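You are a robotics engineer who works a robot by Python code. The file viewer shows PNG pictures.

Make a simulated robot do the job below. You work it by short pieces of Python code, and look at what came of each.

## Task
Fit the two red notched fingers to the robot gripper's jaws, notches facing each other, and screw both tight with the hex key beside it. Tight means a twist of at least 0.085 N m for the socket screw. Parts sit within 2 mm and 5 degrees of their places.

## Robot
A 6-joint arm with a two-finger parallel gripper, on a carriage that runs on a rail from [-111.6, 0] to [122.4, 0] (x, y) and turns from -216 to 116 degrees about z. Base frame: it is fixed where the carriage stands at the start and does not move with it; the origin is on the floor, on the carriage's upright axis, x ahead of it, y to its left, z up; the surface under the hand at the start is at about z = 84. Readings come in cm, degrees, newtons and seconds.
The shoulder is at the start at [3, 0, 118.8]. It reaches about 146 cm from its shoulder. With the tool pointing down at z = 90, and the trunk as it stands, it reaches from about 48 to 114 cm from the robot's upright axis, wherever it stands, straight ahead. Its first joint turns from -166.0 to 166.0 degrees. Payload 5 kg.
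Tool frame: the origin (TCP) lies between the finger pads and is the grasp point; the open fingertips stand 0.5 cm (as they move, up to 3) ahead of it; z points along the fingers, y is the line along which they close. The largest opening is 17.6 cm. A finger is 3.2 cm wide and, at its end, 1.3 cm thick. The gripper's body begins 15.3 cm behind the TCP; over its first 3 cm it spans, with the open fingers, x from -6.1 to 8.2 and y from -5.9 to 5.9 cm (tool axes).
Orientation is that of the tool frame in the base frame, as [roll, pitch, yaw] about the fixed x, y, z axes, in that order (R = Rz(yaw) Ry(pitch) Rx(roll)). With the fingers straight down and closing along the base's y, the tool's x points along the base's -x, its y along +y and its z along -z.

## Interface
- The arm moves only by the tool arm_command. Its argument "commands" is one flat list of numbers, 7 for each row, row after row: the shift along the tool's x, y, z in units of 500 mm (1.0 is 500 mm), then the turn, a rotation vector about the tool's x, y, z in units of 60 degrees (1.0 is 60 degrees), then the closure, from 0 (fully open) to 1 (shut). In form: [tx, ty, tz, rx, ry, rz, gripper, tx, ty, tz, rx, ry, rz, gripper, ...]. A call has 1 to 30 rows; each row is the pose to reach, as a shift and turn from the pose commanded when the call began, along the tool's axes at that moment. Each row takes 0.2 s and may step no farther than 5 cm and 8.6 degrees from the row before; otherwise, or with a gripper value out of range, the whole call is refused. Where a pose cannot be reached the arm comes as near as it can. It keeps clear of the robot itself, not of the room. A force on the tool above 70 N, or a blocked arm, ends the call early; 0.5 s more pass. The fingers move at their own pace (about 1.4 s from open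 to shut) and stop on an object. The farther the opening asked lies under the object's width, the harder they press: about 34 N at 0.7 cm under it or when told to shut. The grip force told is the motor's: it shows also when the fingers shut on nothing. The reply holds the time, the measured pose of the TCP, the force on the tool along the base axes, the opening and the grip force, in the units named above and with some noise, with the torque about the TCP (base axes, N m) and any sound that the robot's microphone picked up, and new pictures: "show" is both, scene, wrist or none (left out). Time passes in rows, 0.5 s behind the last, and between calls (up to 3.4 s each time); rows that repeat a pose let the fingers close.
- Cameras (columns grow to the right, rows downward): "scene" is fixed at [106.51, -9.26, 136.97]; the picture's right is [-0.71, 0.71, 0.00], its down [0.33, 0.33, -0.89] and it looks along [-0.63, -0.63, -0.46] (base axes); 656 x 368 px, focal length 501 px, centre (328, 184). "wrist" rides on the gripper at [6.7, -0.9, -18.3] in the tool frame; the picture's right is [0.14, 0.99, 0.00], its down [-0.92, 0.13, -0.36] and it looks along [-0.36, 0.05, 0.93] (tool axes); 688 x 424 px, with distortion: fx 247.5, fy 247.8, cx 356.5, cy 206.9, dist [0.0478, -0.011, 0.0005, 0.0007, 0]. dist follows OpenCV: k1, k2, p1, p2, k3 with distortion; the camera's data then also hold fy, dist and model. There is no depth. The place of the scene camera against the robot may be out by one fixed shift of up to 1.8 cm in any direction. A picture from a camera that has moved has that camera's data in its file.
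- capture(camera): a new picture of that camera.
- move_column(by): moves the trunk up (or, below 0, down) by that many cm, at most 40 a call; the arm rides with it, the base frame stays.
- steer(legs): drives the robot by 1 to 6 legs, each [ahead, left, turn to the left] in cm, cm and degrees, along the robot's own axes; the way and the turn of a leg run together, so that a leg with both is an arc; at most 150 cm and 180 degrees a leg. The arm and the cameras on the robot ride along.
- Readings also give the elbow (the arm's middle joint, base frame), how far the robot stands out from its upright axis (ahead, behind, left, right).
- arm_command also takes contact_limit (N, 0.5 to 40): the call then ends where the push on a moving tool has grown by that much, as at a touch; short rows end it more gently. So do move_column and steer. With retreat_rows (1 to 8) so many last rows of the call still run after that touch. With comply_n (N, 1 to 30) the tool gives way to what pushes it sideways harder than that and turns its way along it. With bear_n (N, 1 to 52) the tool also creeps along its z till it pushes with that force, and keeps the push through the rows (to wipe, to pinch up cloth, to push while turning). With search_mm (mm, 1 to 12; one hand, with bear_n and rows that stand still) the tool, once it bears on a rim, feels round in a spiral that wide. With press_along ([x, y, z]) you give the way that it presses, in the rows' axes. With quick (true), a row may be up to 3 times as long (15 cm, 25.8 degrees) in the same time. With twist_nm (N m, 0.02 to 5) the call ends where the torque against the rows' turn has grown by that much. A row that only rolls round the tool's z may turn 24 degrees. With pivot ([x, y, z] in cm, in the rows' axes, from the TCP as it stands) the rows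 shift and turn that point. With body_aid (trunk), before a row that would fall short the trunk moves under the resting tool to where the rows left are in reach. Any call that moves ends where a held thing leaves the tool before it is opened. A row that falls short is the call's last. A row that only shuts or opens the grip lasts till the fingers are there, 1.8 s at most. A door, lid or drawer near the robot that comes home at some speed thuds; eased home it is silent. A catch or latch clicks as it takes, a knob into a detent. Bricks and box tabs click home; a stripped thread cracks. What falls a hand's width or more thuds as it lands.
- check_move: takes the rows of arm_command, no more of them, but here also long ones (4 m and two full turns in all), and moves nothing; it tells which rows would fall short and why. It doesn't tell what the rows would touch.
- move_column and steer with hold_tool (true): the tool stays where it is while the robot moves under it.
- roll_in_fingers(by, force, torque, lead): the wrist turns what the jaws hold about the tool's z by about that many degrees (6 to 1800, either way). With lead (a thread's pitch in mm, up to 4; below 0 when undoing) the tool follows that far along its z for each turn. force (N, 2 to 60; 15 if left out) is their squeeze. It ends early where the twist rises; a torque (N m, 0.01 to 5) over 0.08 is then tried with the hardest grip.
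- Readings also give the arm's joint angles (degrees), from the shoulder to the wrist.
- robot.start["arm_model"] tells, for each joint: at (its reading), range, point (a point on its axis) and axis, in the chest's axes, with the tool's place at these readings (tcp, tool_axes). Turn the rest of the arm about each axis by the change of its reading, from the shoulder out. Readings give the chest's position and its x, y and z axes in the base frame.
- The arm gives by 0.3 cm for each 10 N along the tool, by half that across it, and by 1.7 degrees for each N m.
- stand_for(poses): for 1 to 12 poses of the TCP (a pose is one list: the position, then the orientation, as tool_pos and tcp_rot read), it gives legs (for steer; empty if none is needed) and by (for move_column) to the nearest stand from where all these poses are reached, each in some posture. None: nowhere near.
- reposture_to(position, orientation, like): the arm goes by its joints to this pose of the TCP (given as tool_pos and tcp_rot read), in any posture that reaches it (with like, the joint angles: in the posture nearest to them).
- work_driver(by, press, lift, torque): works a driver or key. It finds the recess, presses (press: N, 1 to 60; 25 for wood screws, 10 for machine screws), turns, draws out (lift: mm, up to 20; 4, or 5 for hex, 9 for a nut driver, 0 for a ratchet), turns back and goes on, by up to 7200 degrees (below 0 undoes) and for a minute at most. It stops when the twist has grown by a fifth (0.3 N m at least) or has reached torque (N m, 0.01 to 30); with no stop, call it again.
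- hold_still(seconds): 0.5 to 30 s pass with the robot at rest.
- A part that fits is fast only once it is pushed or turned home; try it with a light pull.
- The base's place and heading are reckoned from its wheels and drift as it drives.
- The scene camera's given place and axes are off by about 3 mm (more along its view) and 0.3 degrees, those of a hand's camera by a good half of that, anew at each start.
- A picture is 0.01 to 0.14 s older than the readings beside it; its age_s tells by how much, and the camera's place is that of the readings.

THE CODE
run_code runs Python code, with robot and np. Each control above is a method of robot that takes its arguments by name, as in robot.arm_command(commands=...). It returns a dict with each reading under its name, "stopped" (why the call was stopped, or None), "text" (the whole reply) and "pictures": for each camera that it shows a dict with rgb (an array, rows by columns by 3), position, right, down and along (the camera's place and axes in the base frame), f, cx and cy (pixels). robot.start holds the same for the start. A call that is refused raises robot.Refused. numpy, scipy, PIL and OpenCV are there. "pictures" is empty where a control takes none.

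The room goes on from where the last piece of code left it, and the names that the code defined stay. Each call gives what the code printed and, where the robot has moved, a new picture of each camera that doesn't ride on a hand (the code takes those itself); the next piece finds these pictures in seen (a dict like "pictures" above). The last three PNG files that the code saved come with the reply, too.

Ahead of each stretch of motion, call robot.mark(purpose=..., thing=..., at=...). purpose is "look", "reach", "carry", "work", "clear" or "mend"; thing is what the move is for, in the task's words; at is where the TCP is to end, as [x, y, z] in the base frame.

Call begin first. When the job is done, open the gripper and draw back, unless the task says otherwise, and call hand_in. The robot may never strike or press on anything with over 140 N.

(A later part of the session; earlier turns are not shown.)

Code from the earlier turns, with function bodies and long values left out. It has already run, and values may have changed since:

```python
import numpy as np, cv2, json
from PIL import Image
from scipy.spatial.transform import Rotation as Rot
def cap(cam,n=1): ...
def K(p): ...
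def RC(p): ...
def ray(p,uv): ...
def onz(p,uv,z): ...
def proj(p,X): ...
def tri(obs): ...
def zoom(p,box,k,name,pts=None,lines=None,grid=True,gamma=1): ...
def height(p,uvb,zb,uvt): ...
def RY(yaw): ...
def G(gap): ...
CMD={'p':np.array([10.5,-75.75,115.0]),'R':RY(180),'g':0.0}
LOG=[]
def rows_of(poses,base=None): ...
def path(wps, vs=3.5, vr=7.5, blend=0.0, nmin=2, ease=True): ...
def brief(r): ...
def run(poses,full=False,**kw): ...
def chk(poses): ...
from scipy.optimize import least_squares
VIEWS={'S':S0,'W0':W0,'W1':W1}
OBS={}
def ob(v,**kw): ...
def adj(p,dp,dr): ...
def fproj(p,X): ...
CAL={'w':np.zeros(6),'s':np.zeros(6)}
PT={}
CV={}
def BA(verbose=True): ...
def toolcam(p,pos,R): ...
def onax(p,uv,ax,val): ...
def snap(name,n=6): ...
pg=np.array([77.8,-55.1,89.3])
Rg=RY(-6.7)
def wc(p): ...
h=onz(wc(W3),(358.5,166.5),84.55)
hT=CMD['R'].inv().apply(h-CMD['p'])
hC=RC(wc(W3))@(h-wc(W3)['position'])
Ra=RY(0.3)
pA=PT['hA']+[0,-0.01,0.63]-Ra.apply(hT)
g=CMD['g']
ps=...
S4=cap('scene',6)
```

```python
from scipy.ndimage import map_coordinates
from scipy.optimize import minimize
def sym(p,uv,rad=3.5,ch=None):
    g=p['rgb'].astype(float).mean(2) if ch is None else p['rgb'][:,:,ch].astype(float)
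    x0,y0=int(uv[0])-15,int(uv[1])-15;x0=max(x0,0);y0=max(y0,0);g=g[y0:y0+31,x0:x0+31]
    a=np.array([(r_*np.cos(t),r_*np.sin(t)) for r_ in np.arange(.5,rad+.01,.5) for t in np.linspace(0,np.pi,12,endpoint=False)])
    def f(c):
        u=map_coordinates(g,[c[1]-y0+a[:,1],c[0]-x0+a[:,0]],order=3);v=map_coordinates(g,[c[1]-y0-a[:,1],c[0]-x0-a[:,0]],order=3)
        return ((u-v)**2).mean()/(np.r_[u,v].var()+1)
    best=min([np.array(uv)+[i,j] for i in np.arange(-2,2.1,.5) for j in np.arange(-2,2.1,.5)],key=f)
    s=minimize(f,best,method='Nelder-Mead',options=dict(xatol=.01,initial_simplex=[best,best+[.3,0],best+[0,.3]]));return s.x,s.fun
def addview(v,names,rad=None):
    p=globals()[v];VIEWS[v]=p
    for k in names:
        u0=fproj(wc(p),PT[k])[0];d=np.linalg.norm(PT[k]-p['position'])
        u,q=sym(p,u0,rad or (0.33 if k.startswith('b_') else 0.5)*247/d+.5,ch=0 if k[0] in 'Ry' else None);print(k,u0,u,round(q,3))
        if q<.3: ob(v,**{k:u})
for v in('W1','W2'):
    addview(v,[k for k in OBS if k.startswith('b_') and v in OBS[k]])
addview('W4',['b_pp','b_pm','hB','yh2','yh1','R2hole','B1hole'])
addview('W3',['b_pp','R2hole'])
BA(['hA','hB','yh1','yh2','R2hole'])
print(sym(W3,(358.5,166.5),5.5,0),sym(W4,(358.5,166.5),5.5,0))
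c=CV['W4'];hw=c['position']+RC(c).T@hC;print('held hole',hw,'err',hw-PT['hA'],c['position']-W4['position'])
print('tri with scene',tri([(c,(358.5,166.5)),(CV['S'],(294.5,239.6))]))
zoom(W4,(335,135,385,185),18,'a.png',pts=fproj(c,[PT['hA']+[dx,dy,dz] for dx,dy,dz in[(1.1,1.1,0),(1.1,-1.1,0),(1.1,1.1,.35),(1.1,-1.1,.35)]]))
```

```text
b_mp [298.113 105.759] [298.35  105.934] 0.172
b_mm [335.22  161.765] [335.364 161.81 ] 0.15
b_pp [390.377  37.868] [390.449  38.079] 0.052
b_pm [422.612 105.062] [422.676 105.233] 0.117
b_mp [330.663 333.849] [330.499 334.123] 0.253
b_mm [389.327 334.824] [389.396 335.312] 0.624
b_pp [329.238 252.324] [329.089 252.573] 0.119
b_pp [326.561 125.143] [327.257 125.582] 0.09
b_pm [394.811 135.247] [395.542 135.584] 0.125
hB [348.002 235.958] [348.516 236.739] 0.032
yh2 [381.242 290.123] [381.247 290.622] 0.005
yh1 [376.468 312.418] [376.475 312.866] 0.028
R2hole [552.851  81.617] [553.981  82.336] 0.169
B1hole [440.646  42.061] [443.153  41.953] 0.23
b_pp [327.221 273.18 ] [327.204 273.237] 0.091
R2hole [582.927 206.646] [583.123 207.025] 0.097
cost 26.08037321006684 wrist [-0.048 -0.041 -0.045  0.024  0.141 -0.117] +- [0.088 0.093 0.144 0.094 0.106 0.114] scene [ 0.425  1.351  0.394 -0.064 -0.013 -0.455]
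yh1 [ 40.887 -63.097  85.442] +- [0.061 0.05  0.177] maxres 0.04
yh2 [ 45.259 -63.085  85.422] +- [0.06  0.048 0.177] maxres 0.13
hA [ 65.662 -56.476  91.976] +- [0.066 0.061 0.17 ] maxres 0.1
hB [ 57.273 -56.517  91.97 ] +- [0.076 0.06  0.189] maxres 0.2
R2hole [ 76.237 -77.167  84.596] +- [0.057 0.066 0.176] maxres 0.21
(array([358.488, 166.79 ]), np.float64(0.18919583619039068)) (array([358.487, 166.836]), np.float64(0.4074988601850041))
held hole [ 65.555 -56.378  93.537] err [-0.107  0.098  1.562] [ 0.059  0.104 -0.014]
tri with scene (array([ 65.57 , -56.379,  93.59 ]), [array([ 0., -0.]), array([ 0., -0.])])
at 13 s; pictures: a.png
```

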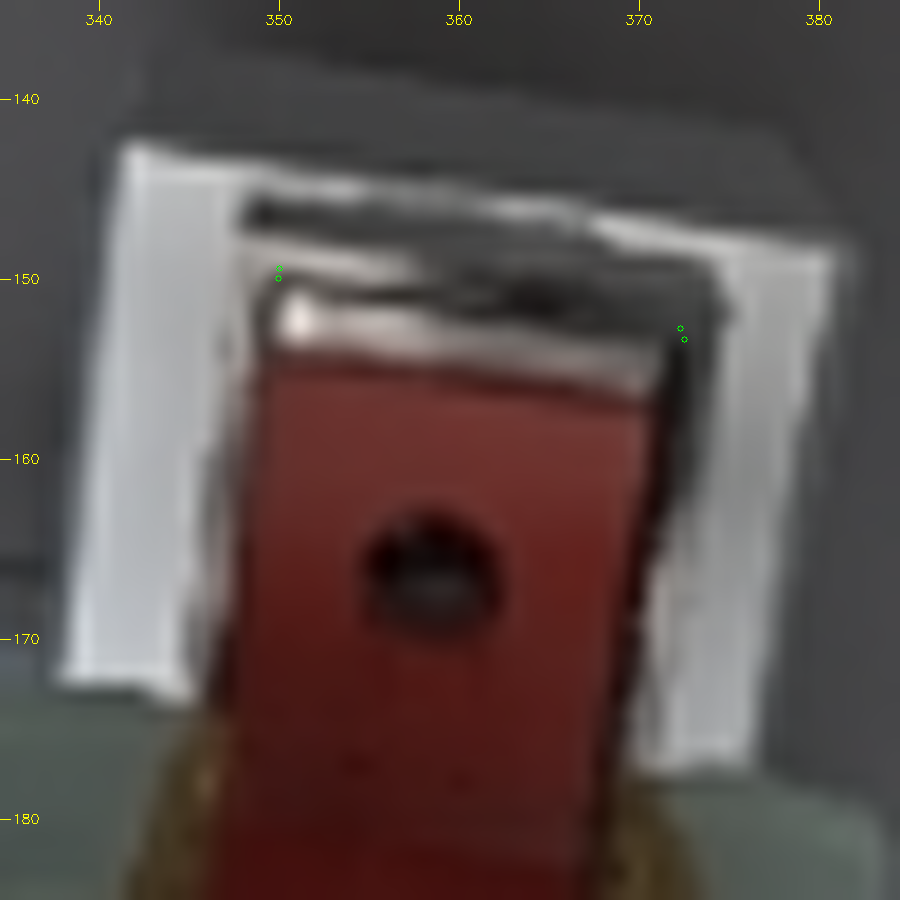

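```python
def locate(p,names,verbose=True):
    c0=wc(p);X=[];U=[]
    for k in names:
        u0=fproj(c0,PT[k])[0];d=np.linalg.norm(PT[k]-p['position'])
        if not(12<u0[0]<676 and 12<u0[1]<330):continue
        u,q=sym(p,u0,(0.33 if k.startswith('b_') else 0.5)*247/d+.5,ch=0 if k[0] in 'Ry' else None)
        if q<.3 and np.linalg.norm(u-u0)<4: X.append(PT[k]);U.append(u)
        elif verbose: print('skip',k,u-u0,q)
    X=np.array(X);U=np.array(U)
    mk=lambda e:adj(c0,e[:3]+np.cross(np.radians(e[3:]),[0,0,-19.5]),e[3:])
    s=least_squares(lambda e:np.r_[e/[.07,.07,.07,.1,.1,.1],((fproj(mk(e),X)-U)/.15).ravel()],np.zeros(6),loss='soft_l1',f_scale=2)
    c=mk(s.x)
    if verbose: print('loc',s.x,'res',np.abs(fproj(c,X)-U).max())
    return c
p=CMD['p']+[0.1,-0.1,-0.45]
r=run([(p+[0,0,.15],Ra,g),(p,Ra,g)])
snap('W5');c=locate(W5,['b_pp','b_pm','hB','yh2','yh1','R2hole']);hw=c['position']+RC(c).T@hC;print('err',hw-PT['hA'])
```

```text
{'stopped': None, 'time_s': 13.1, 'tool_pos': [63.61, -56.57, 97.95], 'tcp_rot': [180.0, 0.1, 0.2], 'contact_force': [0.2, 0.0, 0.6], 'ft_torque': [-0.04, -0.05, 0.0], 'finger_gap': 2.0, 'grasp_force': 33.6, 'joint angles': [42.9, 43.3, 0.0, 94.3, -0.1, 42.4, 137.0]}
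 meas-cmd [-0.095 -0.06   0.053] [-0.   0.1 -0.1]
cam in meas tool [  6.781  -0.976 -18.312] in cmd tool [  6.719  -0.905 -18.353] [ 0.137  0.991 -0.001] [-0.361  0.051  0.931]
loc [-0.015 -0.073  0.065  0.063  0.067  0.004] res 0.13687562393513986
err [0.004 0.017 1.245]
at 13 s; pictures: scene
```

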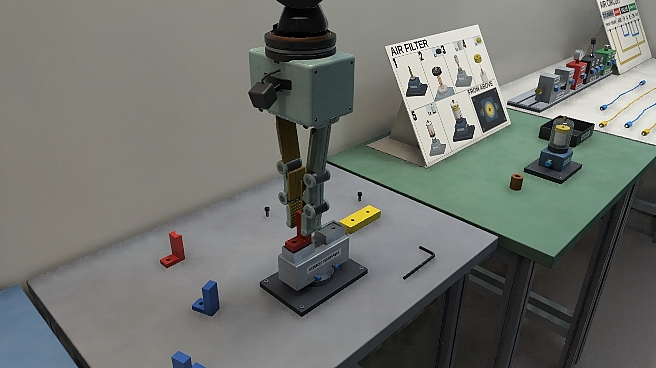

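```python
p0=CMD['p'].copy()
r=run([(p0+[0,-.01,-d],Ra,g) for d in(.25,.45,.6,.72,.84,.96)],contact_limit=5)
snap('W6');c=locate(W6,['b_pp','b_pm','hB','yh2','yh1','R2hole']);hw=c['position']+RC(c).T@hC;print('err',hw-PT['hA'])
zoom(W6,(330,135,390,215),12,'a.png');S4=cap('scene',6);zoom(S4,(270,190,350,270),12,'b.png')
```

```text
time_s: 14.6
tool_pos: [63.79, -56.5, 97.48]
tcp_rot: [180.0, 0.1, 0.2]
contact_force: [0.5, -0.2, -0.4]
ft_torque: [0.01, 0.01, 0.02]
finger_gap: 2.0
grasp_force: 34.1
joint angles: [42.9, 43.6, 0.0, 94.3, -0.2, 42.0, 137.0]
elbow: [38.3, -32.76, 162.41]
joints allow a turn about the tool's z of: [30.0, -310.0]
trunk travel left (down, up): [-15.5, 19.5]
robot x, y, heading: [-0.06, -0.29, 0.3]
stands out: [145.4, 134.6, 35.9, 63.6]
chest position: [-0.03, 0.01, 118.71]
chest axes: [[1.0, 0.0, 0.0], [0.0, 1.0, 0.0], [0.0, 0.0, 1.0]]
stopped in row 5: the force on the tool changed by as much as was asked; the commanded pose now lies on the row's line, as far along as the tool got
 meas-cmd [0. 0. 0.] [-0.   0.1 -0.1]
cam in meas tool [  6.701  -0.797 -18.222] in cmd tool [  6.734  -0.785 -18.21 ] [ 0.137  0.991 -0.001] [-0.36   0.051  0.932]
loc [-0.061  0.038  0.025 -0.031  0.019 -0.055] res 0.0897164811161133
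err [ 0.044 -0.046  0.749]
at 15 s; pictures: scene, a.png, b.png
```

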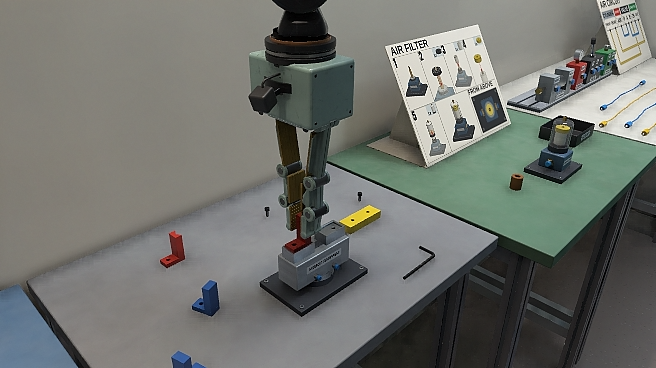

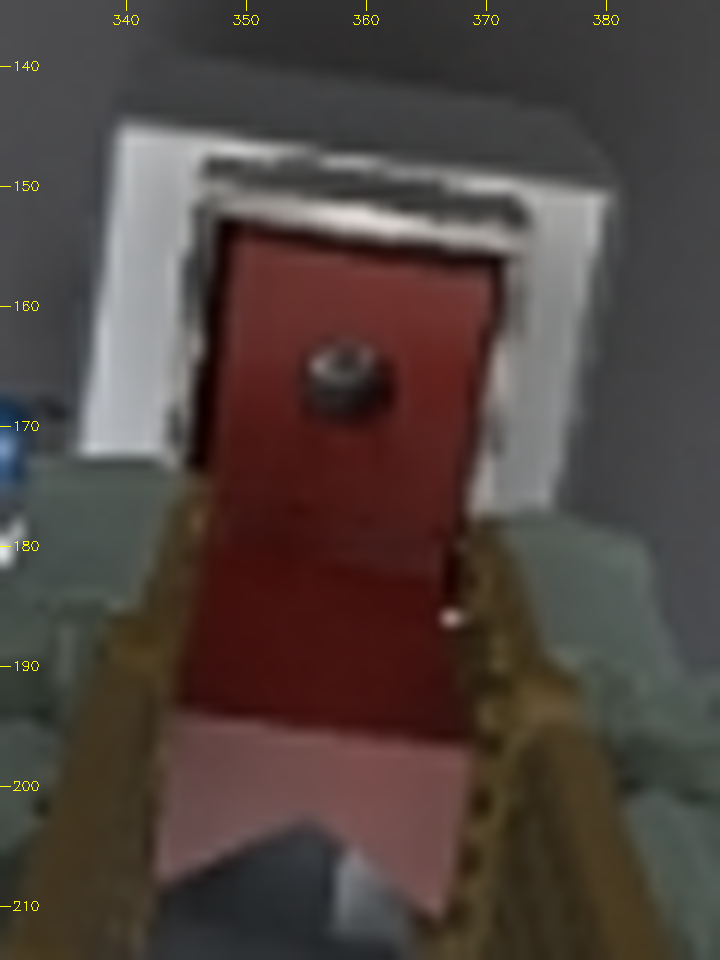

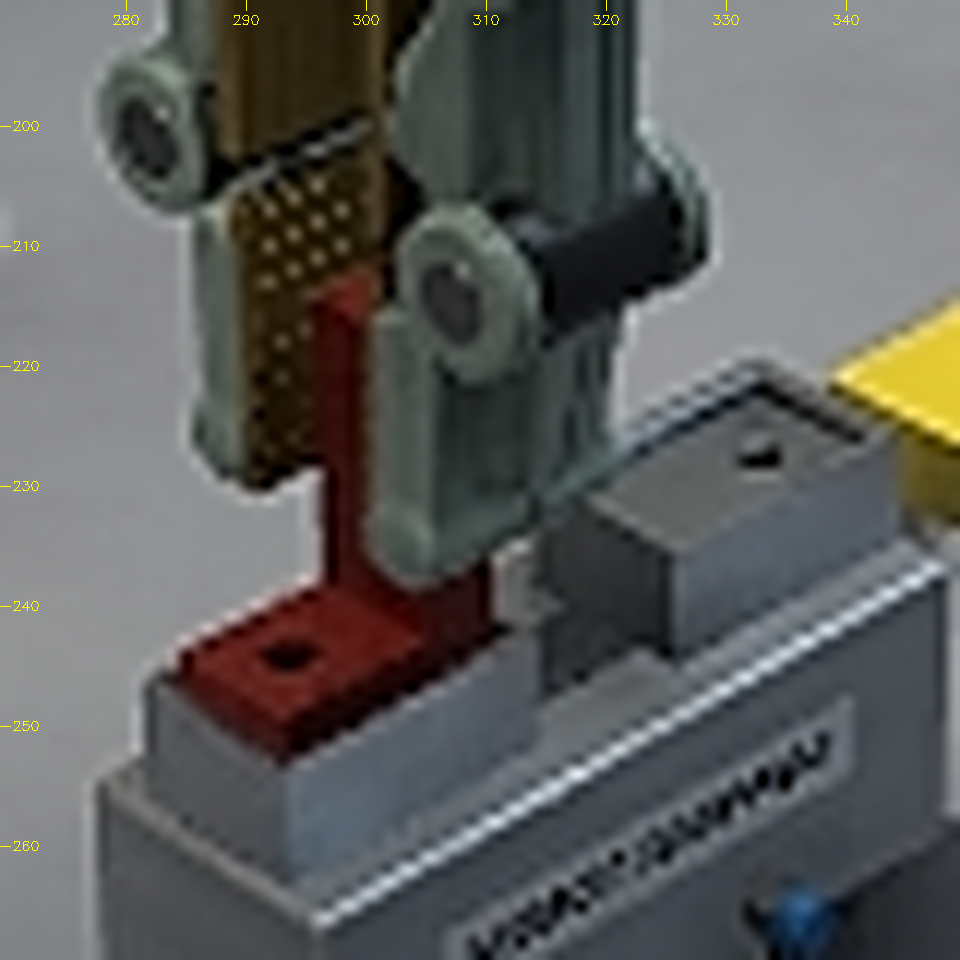

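```python
def run(poses,full=False,**kw):
    st=(CMD['p'].copy(),CMD['R'],CMD['g'])
    r=robot.arm_command(commands=rows_of(poses),**kw)
    LOG.append(r)
    if r['stopped'] is None and 'bear_n' not in kw and 'comply_n' not in kw:
        CMD.update(p=np.array(poses[-1][0],float),R=poses[-1][1],g=poses[-1][2])
    else:
        m=np.array(r['tool_pos'],float);full=True;best=(m,poses[-1][1])
        if "on the row's line" in r['text']:
            al=[st]+list(poses);cand=[]
            for a,b in zip(al[:-1],al[1:]):
                d=np.array(b[0])-a[0];t=np.clip(np.dot(m-a[0],d)/max(d@d,1e-9),0,1);cand.append((a[0]+t*d,b[1]))
            best=min(cand,key=lambda q:np.linalg.norm(q[0]-m))
        CMD.update(p=best[0],R=best[1],g=poses[-1][2])
    if full: print('\n'.join(l for l in r['text'].split('\n') if not l.startswith(('elbow','trunk','robot x','stands','chest'))))
    else: brief(r)
    print(' meas-cmd',np.array(r['tool_pos'])-CMD['p'],(Rot.from_euler('xyz',r['tcp_rot'],degrees=True)*CMD['R'].inv()).as_rotvec(degrees=True))
    return r
CMD['p']=np.array([p0[0],p0[1]-.01,97.43])
p=CMD['p']+[-.04,.04,0]
r=run([(p,Ra,g)])
snap('W7');c=locate(W7,['b_pp','b_pm','hB','yh2','yh1','R2hole']);hw=c['position']+RC(c).T@hC;print('err',hw-PT['hA'])
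d=PT['R2t2']-PT['R2t3'];print('R2 yaw',np.degrees(np.arctan2(d[1],d[0]))-90)
m=(PT['R2t1']+PT['R2t3'])/2;d=PT['R2hole']-m;print(m,np.degrees(np.arctan2(d[1],d[0])),np.linalg.norm(d[:2]))
```

```text
{'stopped': None, 'time_s': 14.9, 'tool_pos': [63.79, -56.5, 97.48], 'tcp_rot': [180.0, 0.1, 0.2], 'contact_force': [-0.4, 0.1, 0.6], 'ft_torque': [0.03, 0.0, 0.0], 'finger_gap': 2.0, 'grasp_force': 34.0, 'joint angles': [42.9, 43.6, 0.0, 94.4, -0.2, 42.0, 137.0]}
 meas-cmd [ 0.125 -0.02   0.05 ] [-0.   0.1 -0.1]
cam in meas tool [  6.701  -0.797 -18.222] in cmd tool [  6.859  -0.764 -18.26 ] [ 0.137  0.991 -0.002] [-0.359  0.051  0.932]
loc [-0.072  0.041  0.025 -0.041  0.011 -0.05 ] res 0.10230840954949372
err [ 0.047 -0.045  0.748]
R2 yaw 4.402205642524223
[ 74.216 -77.322  88.803] 4.403412856035133 2.0274271713882124
at 15 s; pictures: scene
```

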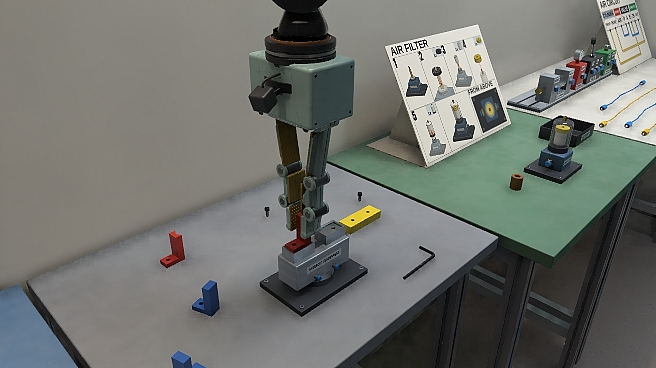

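```python
p=CMD['p'].copy()
robot.mark(purpose='clear',thing='first red notched finger',at=list(map(float,p+[0,0,4])))
r=run([(p,Ra,G(3.8))]+[(p+[0,0,d],Ra,G(3.8)) for d in(.8,2.4,4)])
snap('W8')
robot.mark(purpose='reach',thing='second red notched finger',at=[74.2,-77.3,89.3])
Rg=RY(4.4)
r=run(path([((66,-61.5,102),RY(1.5),G(3.8)),((74.1,-77,97),Rg,G(3.8)),((74.1,-77.2,93.3),Rg,G(3.8))],blend=1.2))
snap('W9');zoom(W9,(305,130,415,230),10,'a.png');zoom(W8,(305,110,415,250),8,'b.png');zoom(W9,(0,0,688,424),2,'w.png')
```

```text
{'stopped': None, 'time_s': 16.4, 'tool_pos': [63.64, -56.54, 101.4], 'tcp_rot': [180.0, 0.0, 0.2], 'contact_force': [-0.1, -0.2, 0.0], 'ft_torque': [0.02, 0.04, -0.02], 'finger_gap': 3.77, 'grasp_force': 0.0, 'joint angles': [42.9, 41.3, 0.0, 93.4, -0.1, 45.2, 137.0]}
 meas-cmd [-0.025 -0.06  -0.03 ] [ 0.   0.  -0.1]
cam in meas tool [  6.853  -0.876 -18.25 ] in cmd tool [  6.829  -0.805 -18.22 ] [ 0.137  0.991 -0.002] [-0.358  0.052  0.932]
{'stopped': None, 'time_s': 18.9, 'tool_pos': [74.04, -77.27, 93.37], 'tcp_rot': [-179.9, 0.0, 4.3], 'contact_force': [-0.3, 0.3, -0.3], 'ft_torque': [0.01, 0.0, -0.02], 'finger_gap': 3.77, 'grasp_force': 0.1, 'joint angles': [47.4, 64.5, 0.0, 50.8, 0.0, 64.8, 128.3]}
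 meas-cmd [-0.06 -0.07  0.07] [ 0.1    0.008 -0.1  ]
cam in meas tool [  6.948  -0.943 -18.118] in cmd tool [  6.884  -0.834 -18.19 ] [0.136 0.991 0.   ] [-0.359  0.049  0.932]
at 19 s; pictures: scene, a.png, b.png, w.png
```

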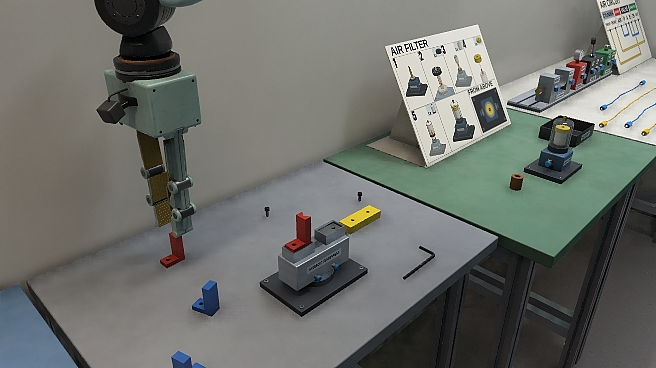

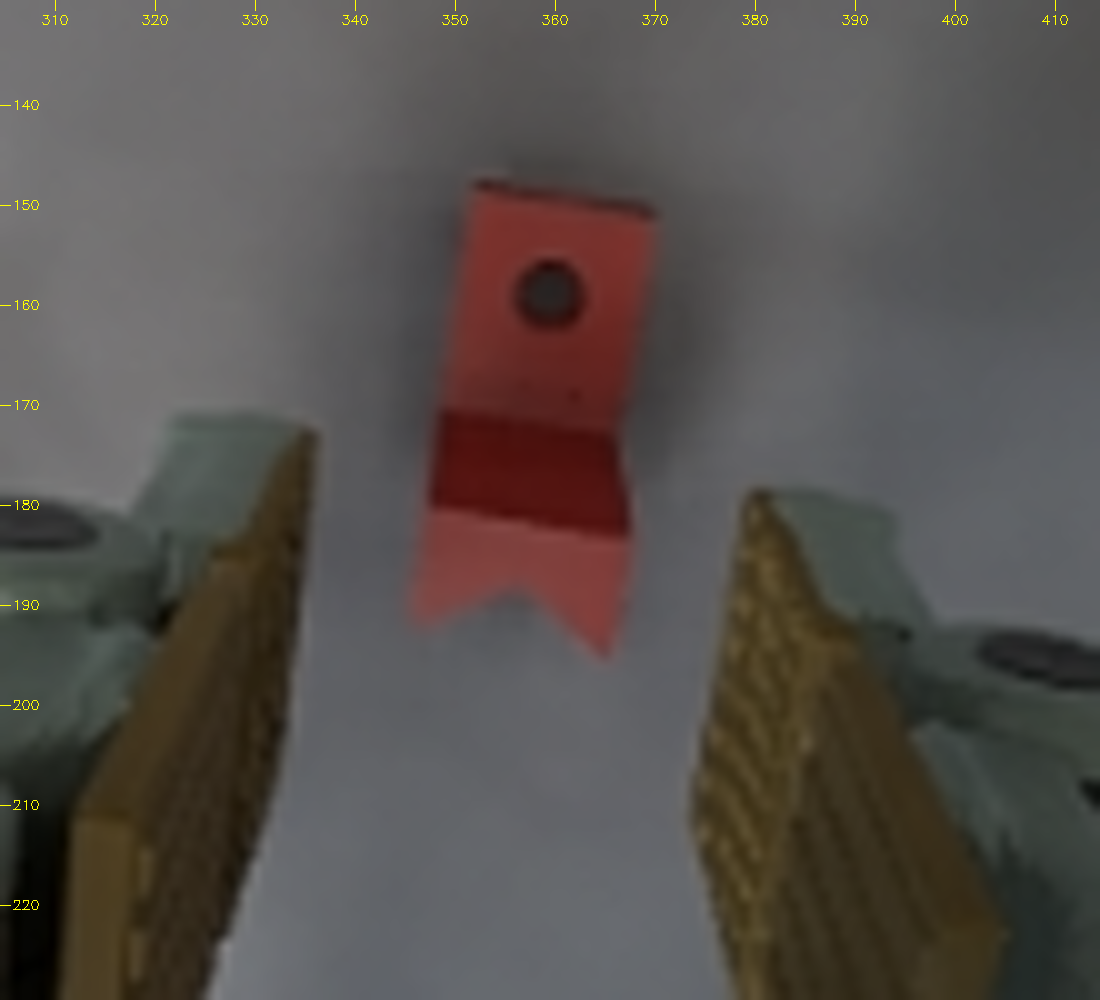

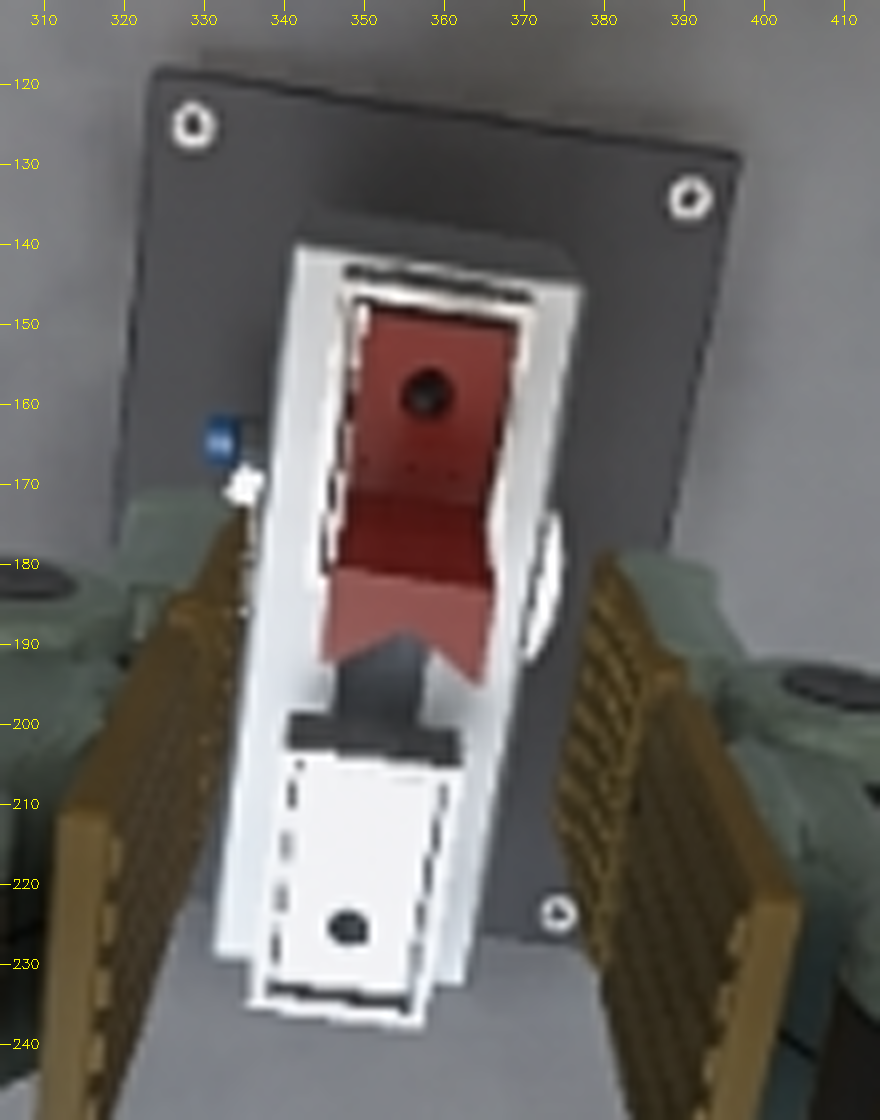

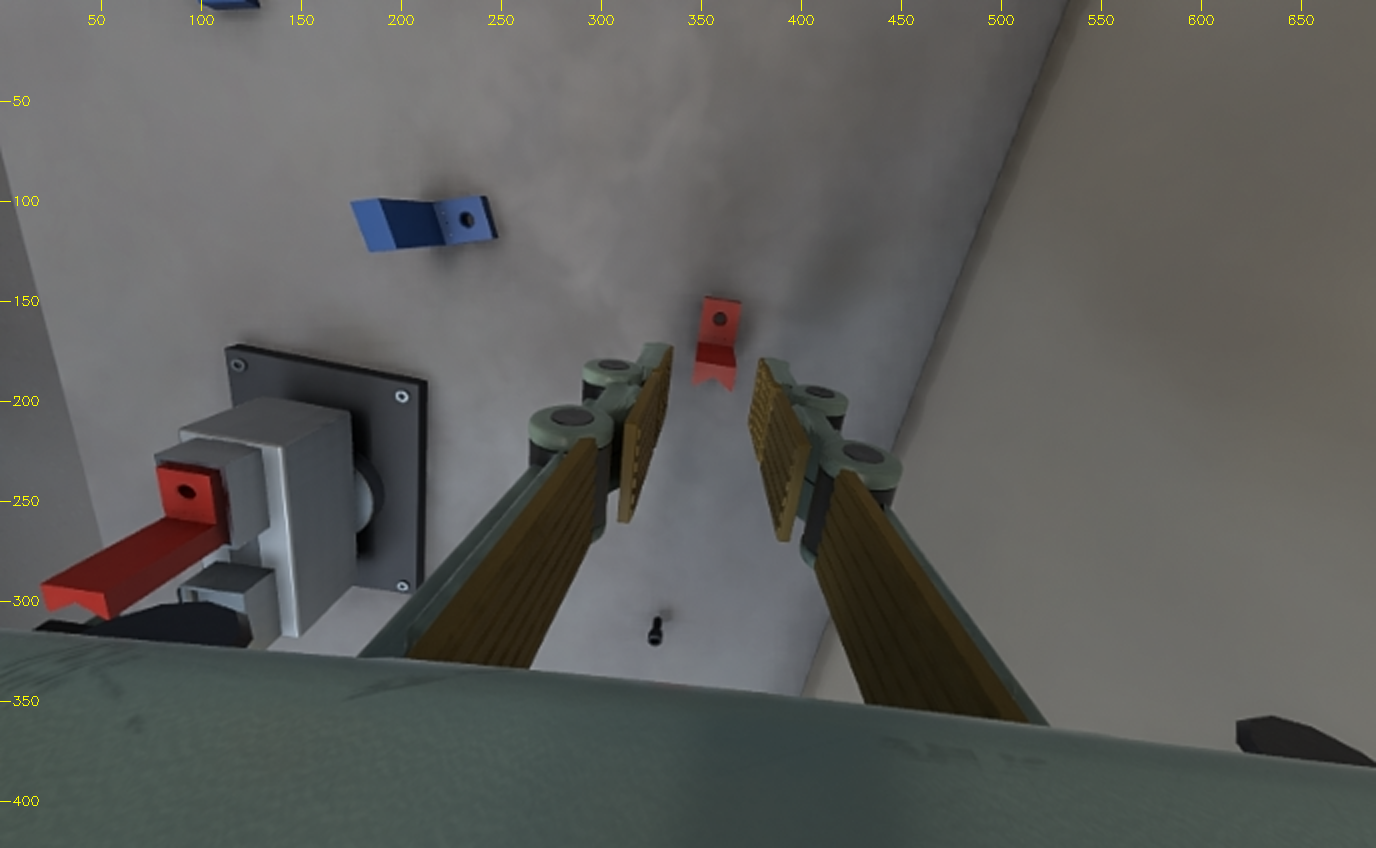

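```python
addview('W8',['b_pp','b_pm','b_mm','hB','yh2','yh1','R2hole'])
addview('W9',['b_pp','b_pm','b_mm','R2hole','B1hole'])
ob('W8',RAhole=sym(W8,(358,158.8),4.5,0)[0]);ob('W9',RAhole=sym(W9,(93,245.3),5.5,0)[0])
S9=cap('scene',6);ob('S',RAhole=sym(S9,(293.7,244.2),3,0)[0])
BA(['hA','hB','RAhole','R2hole'])
pg=np.array([74.1,-77.35,89.3])
r=run(path([(pg,Rg,G(3.8))],vs=1.8)+[(pg,Rg,G(1.25))]*2)
snap('W10');c=locate(W10,['b_pp','b_pm','b_mm','B1hole','RAhole'])
u,q=sym(W10,(358.5,166.5),5.5,0);h=onz(c,u,PT['R2hole'][2]);hC2=RC(c)@(h-c['position']);print(u,q,h,hC2,hC)
zoom(W10,(305,130,415,230),10,'a.png')
assert abs(r['finger_gap']-2)<.15
Rb=RY(180.3);pB=np.array([PT['hB'][0]+2.0-.08,PT['hB'][1]+.07,97.43]);g=CMD['g']
robot.mark(purpose='carry',thing='second red notched finger',at=list(map(float,pB)))
ps=path([(pg+[0,0,2.5],Rg,g),((66,-70,100),RY(85),g),(pB+[0,-3,4.5],RY(168),g),(pB+[0,0,3.2],Rb,g),(pB+[0,0,1.1],Rb,g)],vs=2.6,vr=8.2,blend=0.8)
print(len(ps));r=run(ps)
snap('W11');zoom(W11,(0,0,688,424),2,'w.png');S11=cap('scene',6);zoom(S11,(280,180,360,260),12,'b.png')
```

```text
b_pp [328.15  125.647] [328.629 125.143] 0.149
b_pm [390.347 134.816] [390.73  134.364] 0.061
b_mm [373.872 224.287] [374.33  223.751] 0.211
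hB [347.555 225.869] [348.085 225.535] 0.026
yh2 [378.316 278.718] [378.493 278.288] 0.005
yh1 [373.987 299.812] [374.135 299.497] 0.008
R2hole [532.645  86.525] [532.942  86.309] 0.063
b_pp [116.635 182.373] [118.099 182.297] 0.287
b_pm [199.173 198.022] [200.347 197.792] 0.066
b_mm [199.959 293.442] [200.639 292.81 ] 0.156
R2hole [359.37  158.967] [359.502 159.135] 0.074
B1hole [231.974 108.821] [232.197 109.31 ] 0.382
cost 30.380349170748282 wrist [ 0.029 -0.019 -0.038  0.018  0.025 -0.159] +- [0.073 0.086 0.143 0.085 0.085 0.084] scene [ 0.314  1.337  0.461 -0.071  0.039 -0.533]
hA [ 65.66  -56.52   91.973] +- [0.061 0.056 0.165] maxres 0.12
hB [ 57.269 -56.564  91.974] +- [0.069 0.053 0.184] maxres 0.25
R2hole [ 76.212 -77.191  84.55 ] +- [0.051 0.053 0.164] maxres 0.24
RAhole [ 65.674 -56.562  92.719] +- [0.056 0.051 0.158] maxres 0.06
{'stopped': None, 'time_s': 21.4, 'tool_pos': [73.93, -77.3, 89.36], 'tcp_rot': [-179.9, 0.0, 4.3], 'contact_force': [-1.3, 0.2, 0.8], 'ft_torque': [0.0, 0.01, -0.02], 'finger_gap': 2.0, 'grasp_force': 33.8, 'joint angles': [47.5, 66.5, 0.0, 51.4, 0.0, 62.3, 128.2]}
 meas-cmd [-0.17  0.05  0.06] [ 0.1    0.008 -0.1  ]
cam in meas tool [  6.81   -0.713 -18.109] in cmd tool [  6.646  -0.732 -18.17 ] [0.137 0.991 0.002] [-0.36   0.048  0.932]
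skip B1hole [1.524 2.728] 0.4081598591970007
skip RAhole [3.801 1.483] 0.10471887399779405
loc [-0.113 -0.125 -0.1   -0.017 -0.005  0.032] res 0.16822302081044427
[358.383 165.667] 0.0884412784747136 [ 76.161 -77.149  84.55 ] [ 0.176 -3.852 23.175] [ 0.187 -3.777 23.192]
26
{'stopped': None, 'time_s': 27.1, 'tool_pos': [59.17, -56.52, 98.59], 'tcp_rot': [179.9, -0.2, -179.7], 'contact_force': [0.4, -1.4, -0.6], 'ft_torque': [0.04, 0.02, 0.01], 'finger_gap': 2.0, 'grasp_force': 33.8, 'joint angles': [45.2, 40.9, 0.0, 98.9, 0.0, 40.4, -45.6]}
 meas-cmd [-0.019 -0.026  0.06 ] [ 0.099  0.201 -0.   ]
cam in meas tool [  6.659  -0.934 -18.249] in cmd tool [  6.614  -0.991 -18.33 ] [ 0.142  0.99  -0.002] [-0.356  0.053  0.933]
at 27 s; pictures: scene, a.png, w.png, b.png
```

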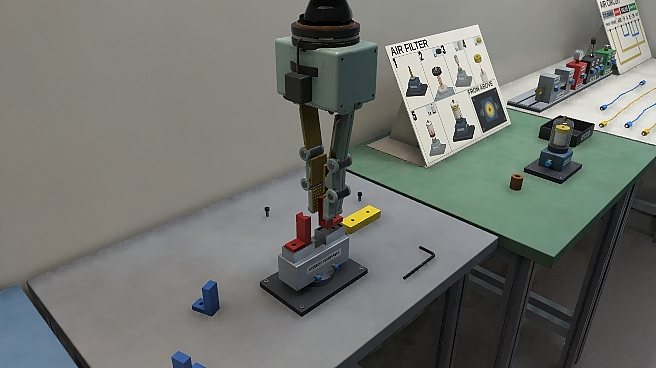

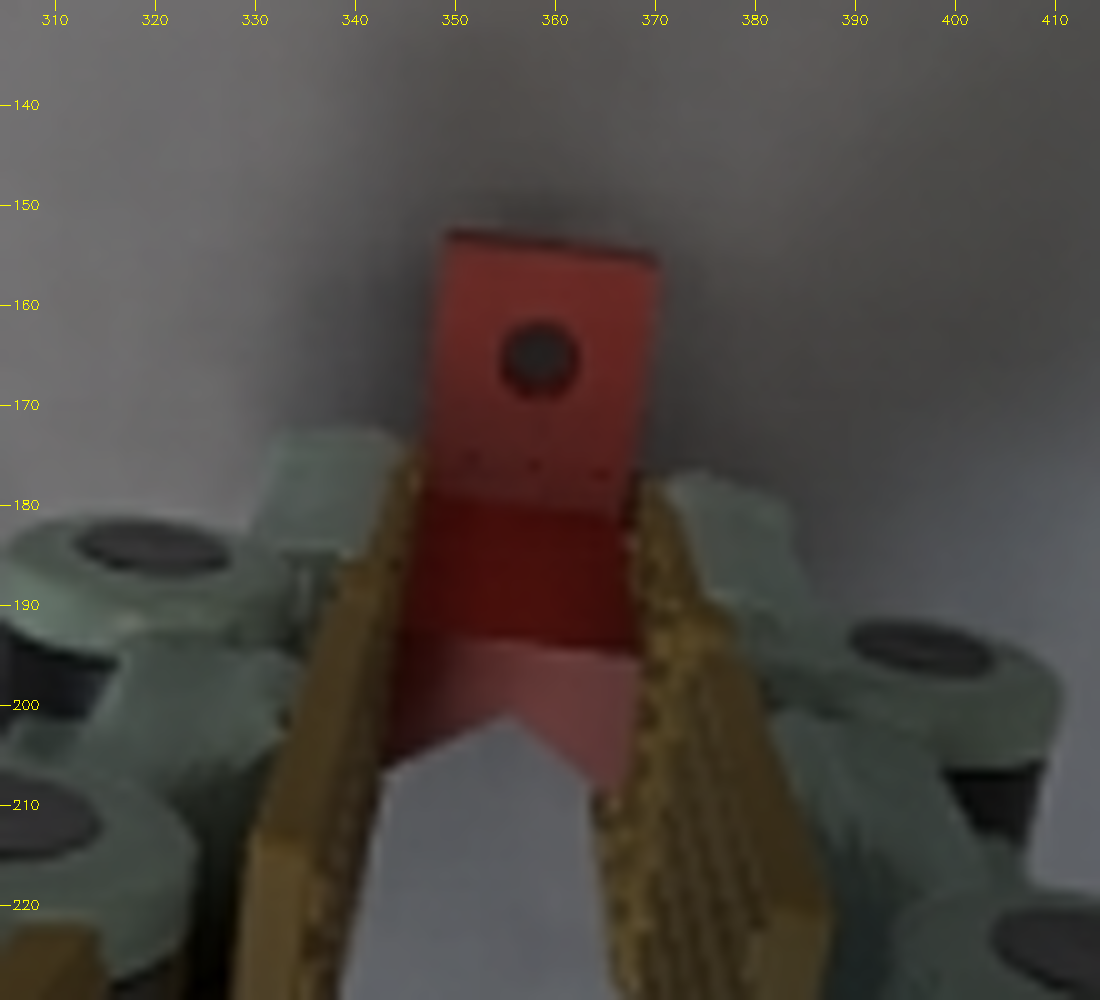

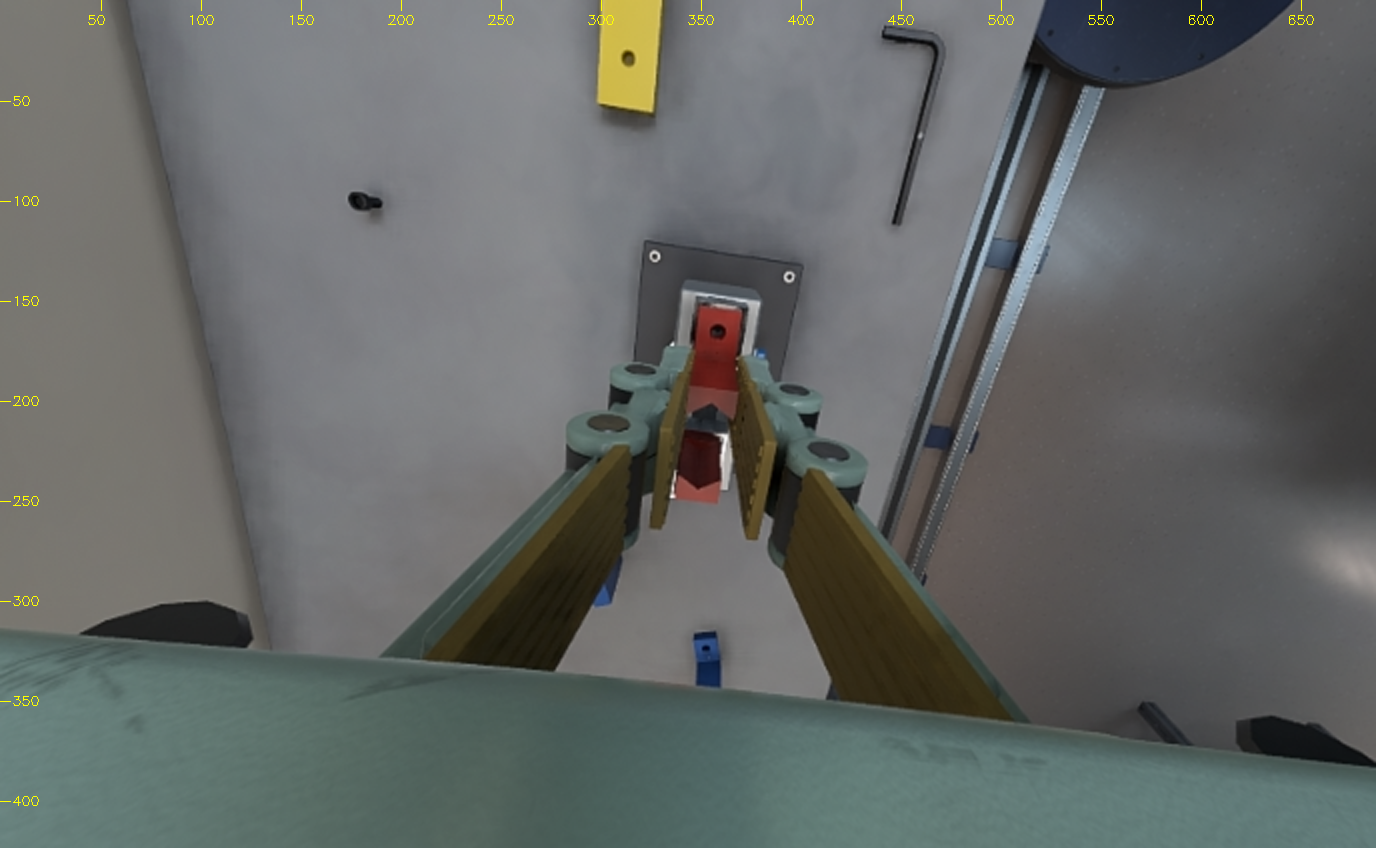

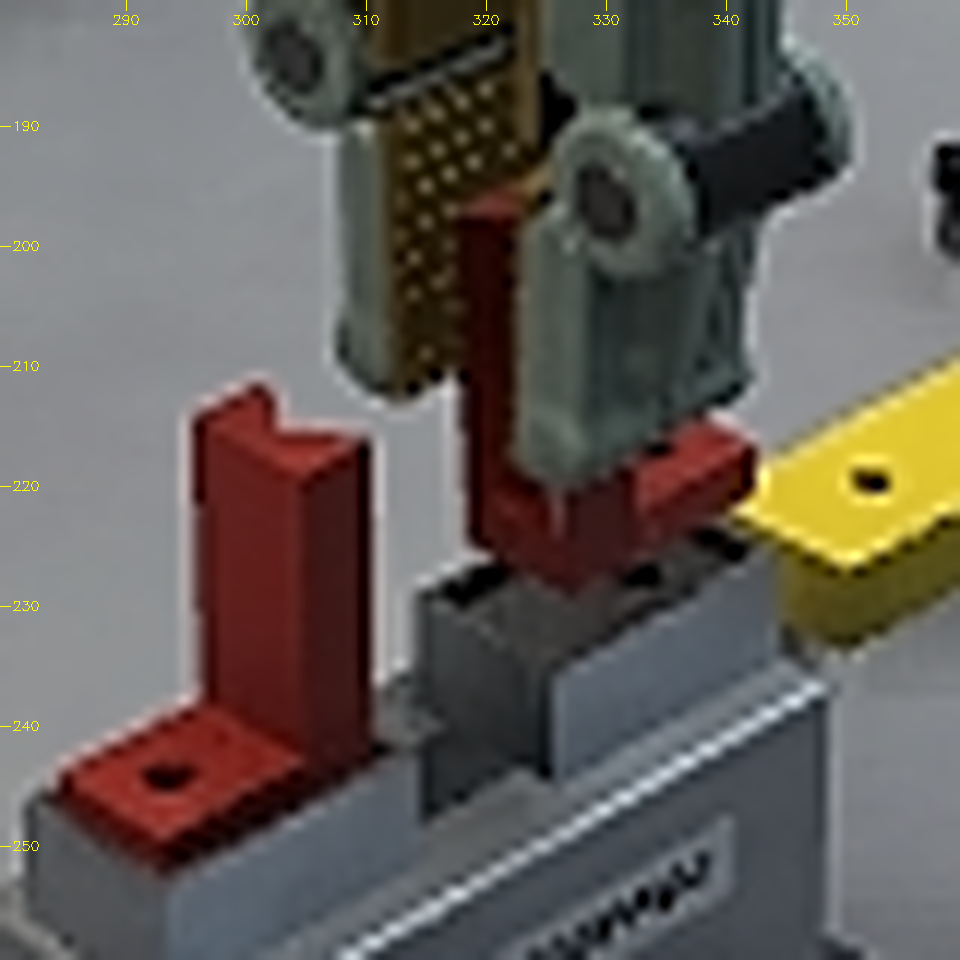

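```python
addview('W11',['b_mp','b_mm','yh2'])
ob('W11',B2hole=sym(W11,(352.5,324),2.8,2)[0]);ob('W2',B2hole=sym(W2,(335.5,98.5),5,2)[0])
BA(['hA','hB','RAhole','yh2','B2hole'])
c=CV['W11'];print(sym(W11,(358.5,166),5.5,0));hw=c['position']+RC(c).T@hC2;print('err',hw-PT['hB'])
ctr=np.mean([PT[k] for k in('b_pp','b_pm','b_mp','b_mm')],0);print(ctr,(PT['hA']+PT['hB'])/2)
zoom(W11,(335,135,385,185),18,'a.png',pts=fproj(c,[PT['hB']+[-dx,dy,dz] for dx,dy,dz in[(1.1,1.1,0),(1.1,-1.1,0),(1.1,1.1,.35),(1.1,-1.1,.35)]]))
zoom(W11,(165,85,200,115),16,'b1.png',gamma=.6);zoom(W11,(295,15,335,60),16,'b2.png');zoom(W9,(312,298,342,330),16,'b3.png',gamma=.6)
def join(ns,o):
    ims=[Image.open(n) for n in ns];im=Image.new('RGB',(sum(i.width for i in ims),max(i.height for i in ims)));x=0
    for i in ims: im.paste(i,(x,0));x+=i.width
    import os
    for n in ns: os.remove(n)
    im.save(o)
join(['b1.png','b2.png','b3.png'],'b.png');zoom(W11,(425,5,490,120),10,'c.png')
```

```text
b_mp [394.402 136.167] [394.224 137.985] 0.081
b_mm [326.996 126.111] [326.925 127.745] 0.148
yh2 [313.782  27.073] [313.674  28.646] 0.338
cost 32.39435260397851 wrist [ 0.03  -0.108 -0.073 -0.012  0.04  -0.094] +- [0.055 0.075 0.147 0.083 0.081 0.072] scene [ 0.22   1.397  0.37  -0.054  0.082 -0.485]
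yh2 [ 45.315 -63.087  85.409] +- [0.045 0.036 0.172] maxres 0.15
hA [ 65.739 -56.501  91.966] +- [0.044 0.04  0.17 ] maxres 0.12
hB [ 57.347 -56.54   91.968] +- [0.054 0.039 0.187] maxres 0.2
RAhole [ 65.758 -56.548  92.713] +- [0.034 0.033 0.163] maxres 0.07
B2hole [ 85.769 -53.12   84.525] +- [0.048 0.044 0.189] maxres 0.05
(array([358.484, 165.344]), np.float64(0.2065271504870156))
err [-0.266 -0.053  1.909]
[ 61.528 -56.527  84.97 ] [ 61.543 -56.521  91.967]
at 27 s; pictures: a.png, b.png, c.png
```

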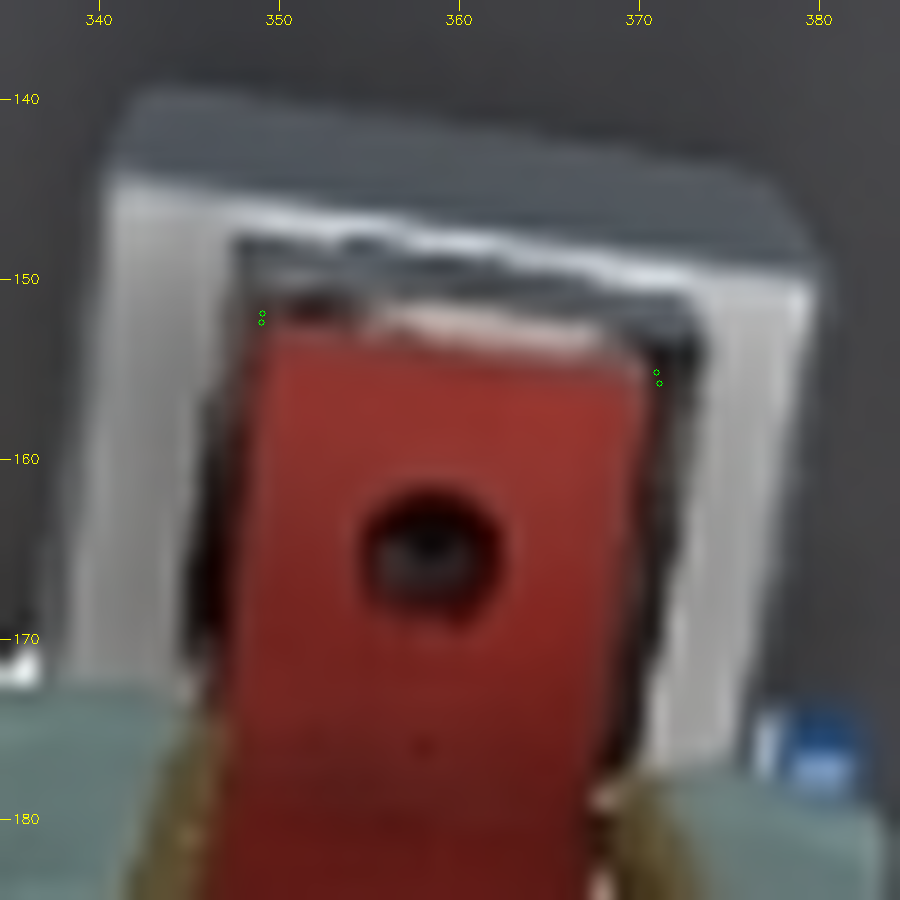

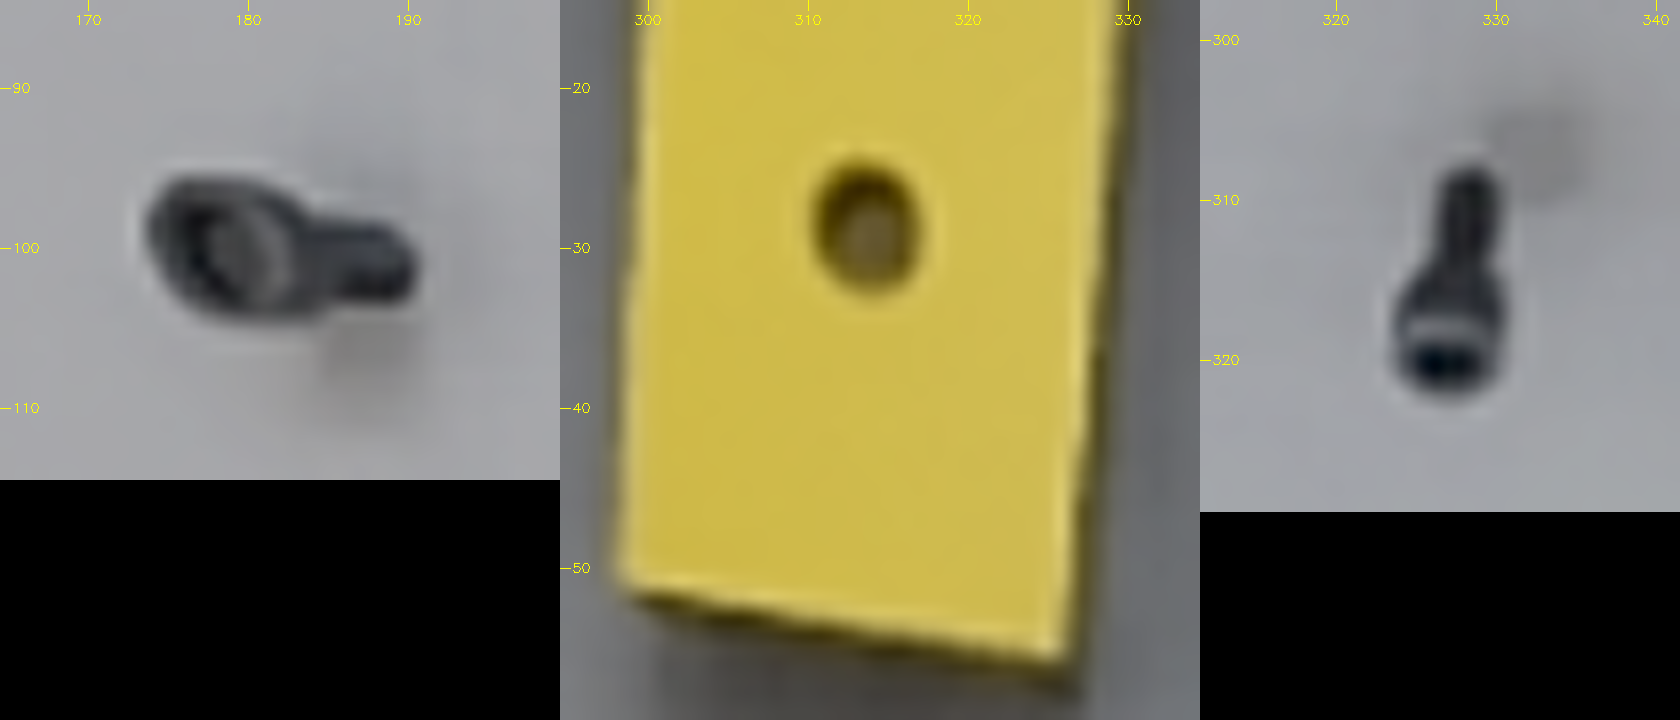

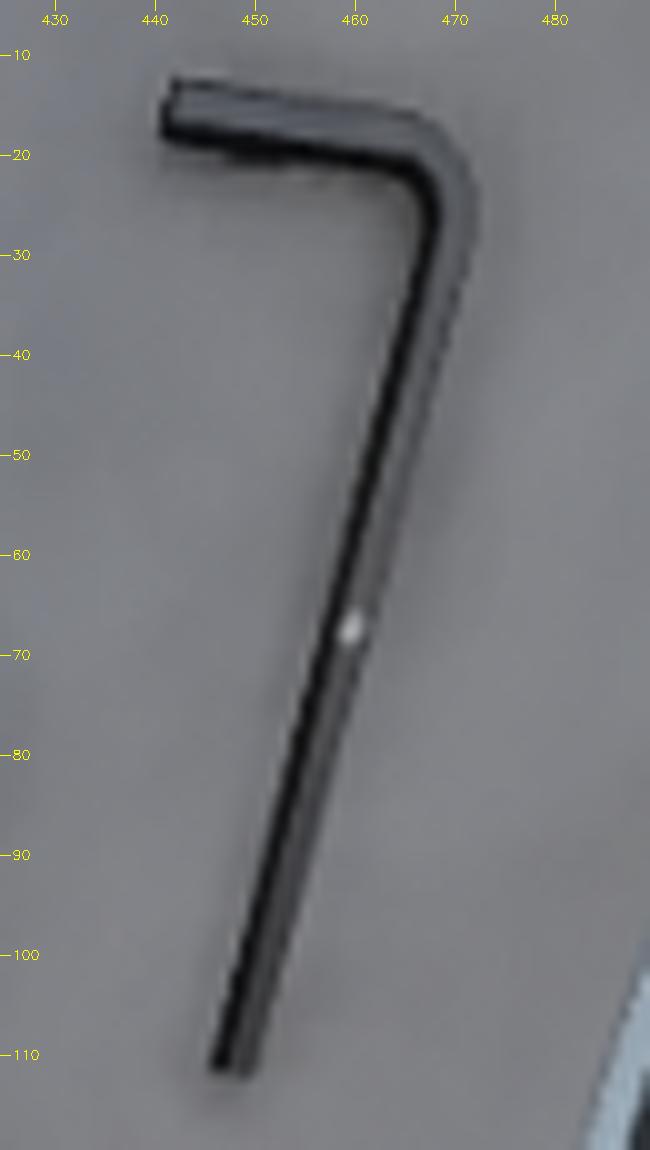

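```python
p=CMD['p']+[0.26,0.05,-0.6]
r=run([(p+[-.05,0,.3],Rb,g),(p,Rb,g)])
snap('W12');c=locate(W12,['b_mp','b_mm','yh2','B2hole']);hw=c['position']+RC(c).T@hC2;print('err',hw-PT['hB'])
```

```text
{'stopped': None, 'time_s': 27.8, 'tool_pos': [59.46, -56.49, 98.05], 'tcp_rot': [179.9, -0.3, -179.7], 'contact_force': [-0.2, 0.1, -1.0], 'ft_torque': [-0.03, 0.01, -0.04], 'finger_gap': 2.0, 'grasp_force': 33.4, 'joint angles': [45.0, 41.4, 0.0, 98.6, -0.1, 40.2, -45.4]}
 meas-cmd [ 0.011 -0.046  0.12 ] [ 0.098  0.301 -0.   ]
cam in meas tool [  6.641  -0.984 -18.297] in cmd tool [  6.534  -1.062 -18.45 ] [ 0.139  0.99  -0.003] [-0.357  0.053  0.933]
skip yh2 [-0.115  0.081] 0.522065467576698
loc [ 0.04  -0.077  0.051  0.074  0.044 -0.07 ] res 0.07059314868121191
err [ 0.059 -0.025  1.366]
at 28 s; pictures: scene
```

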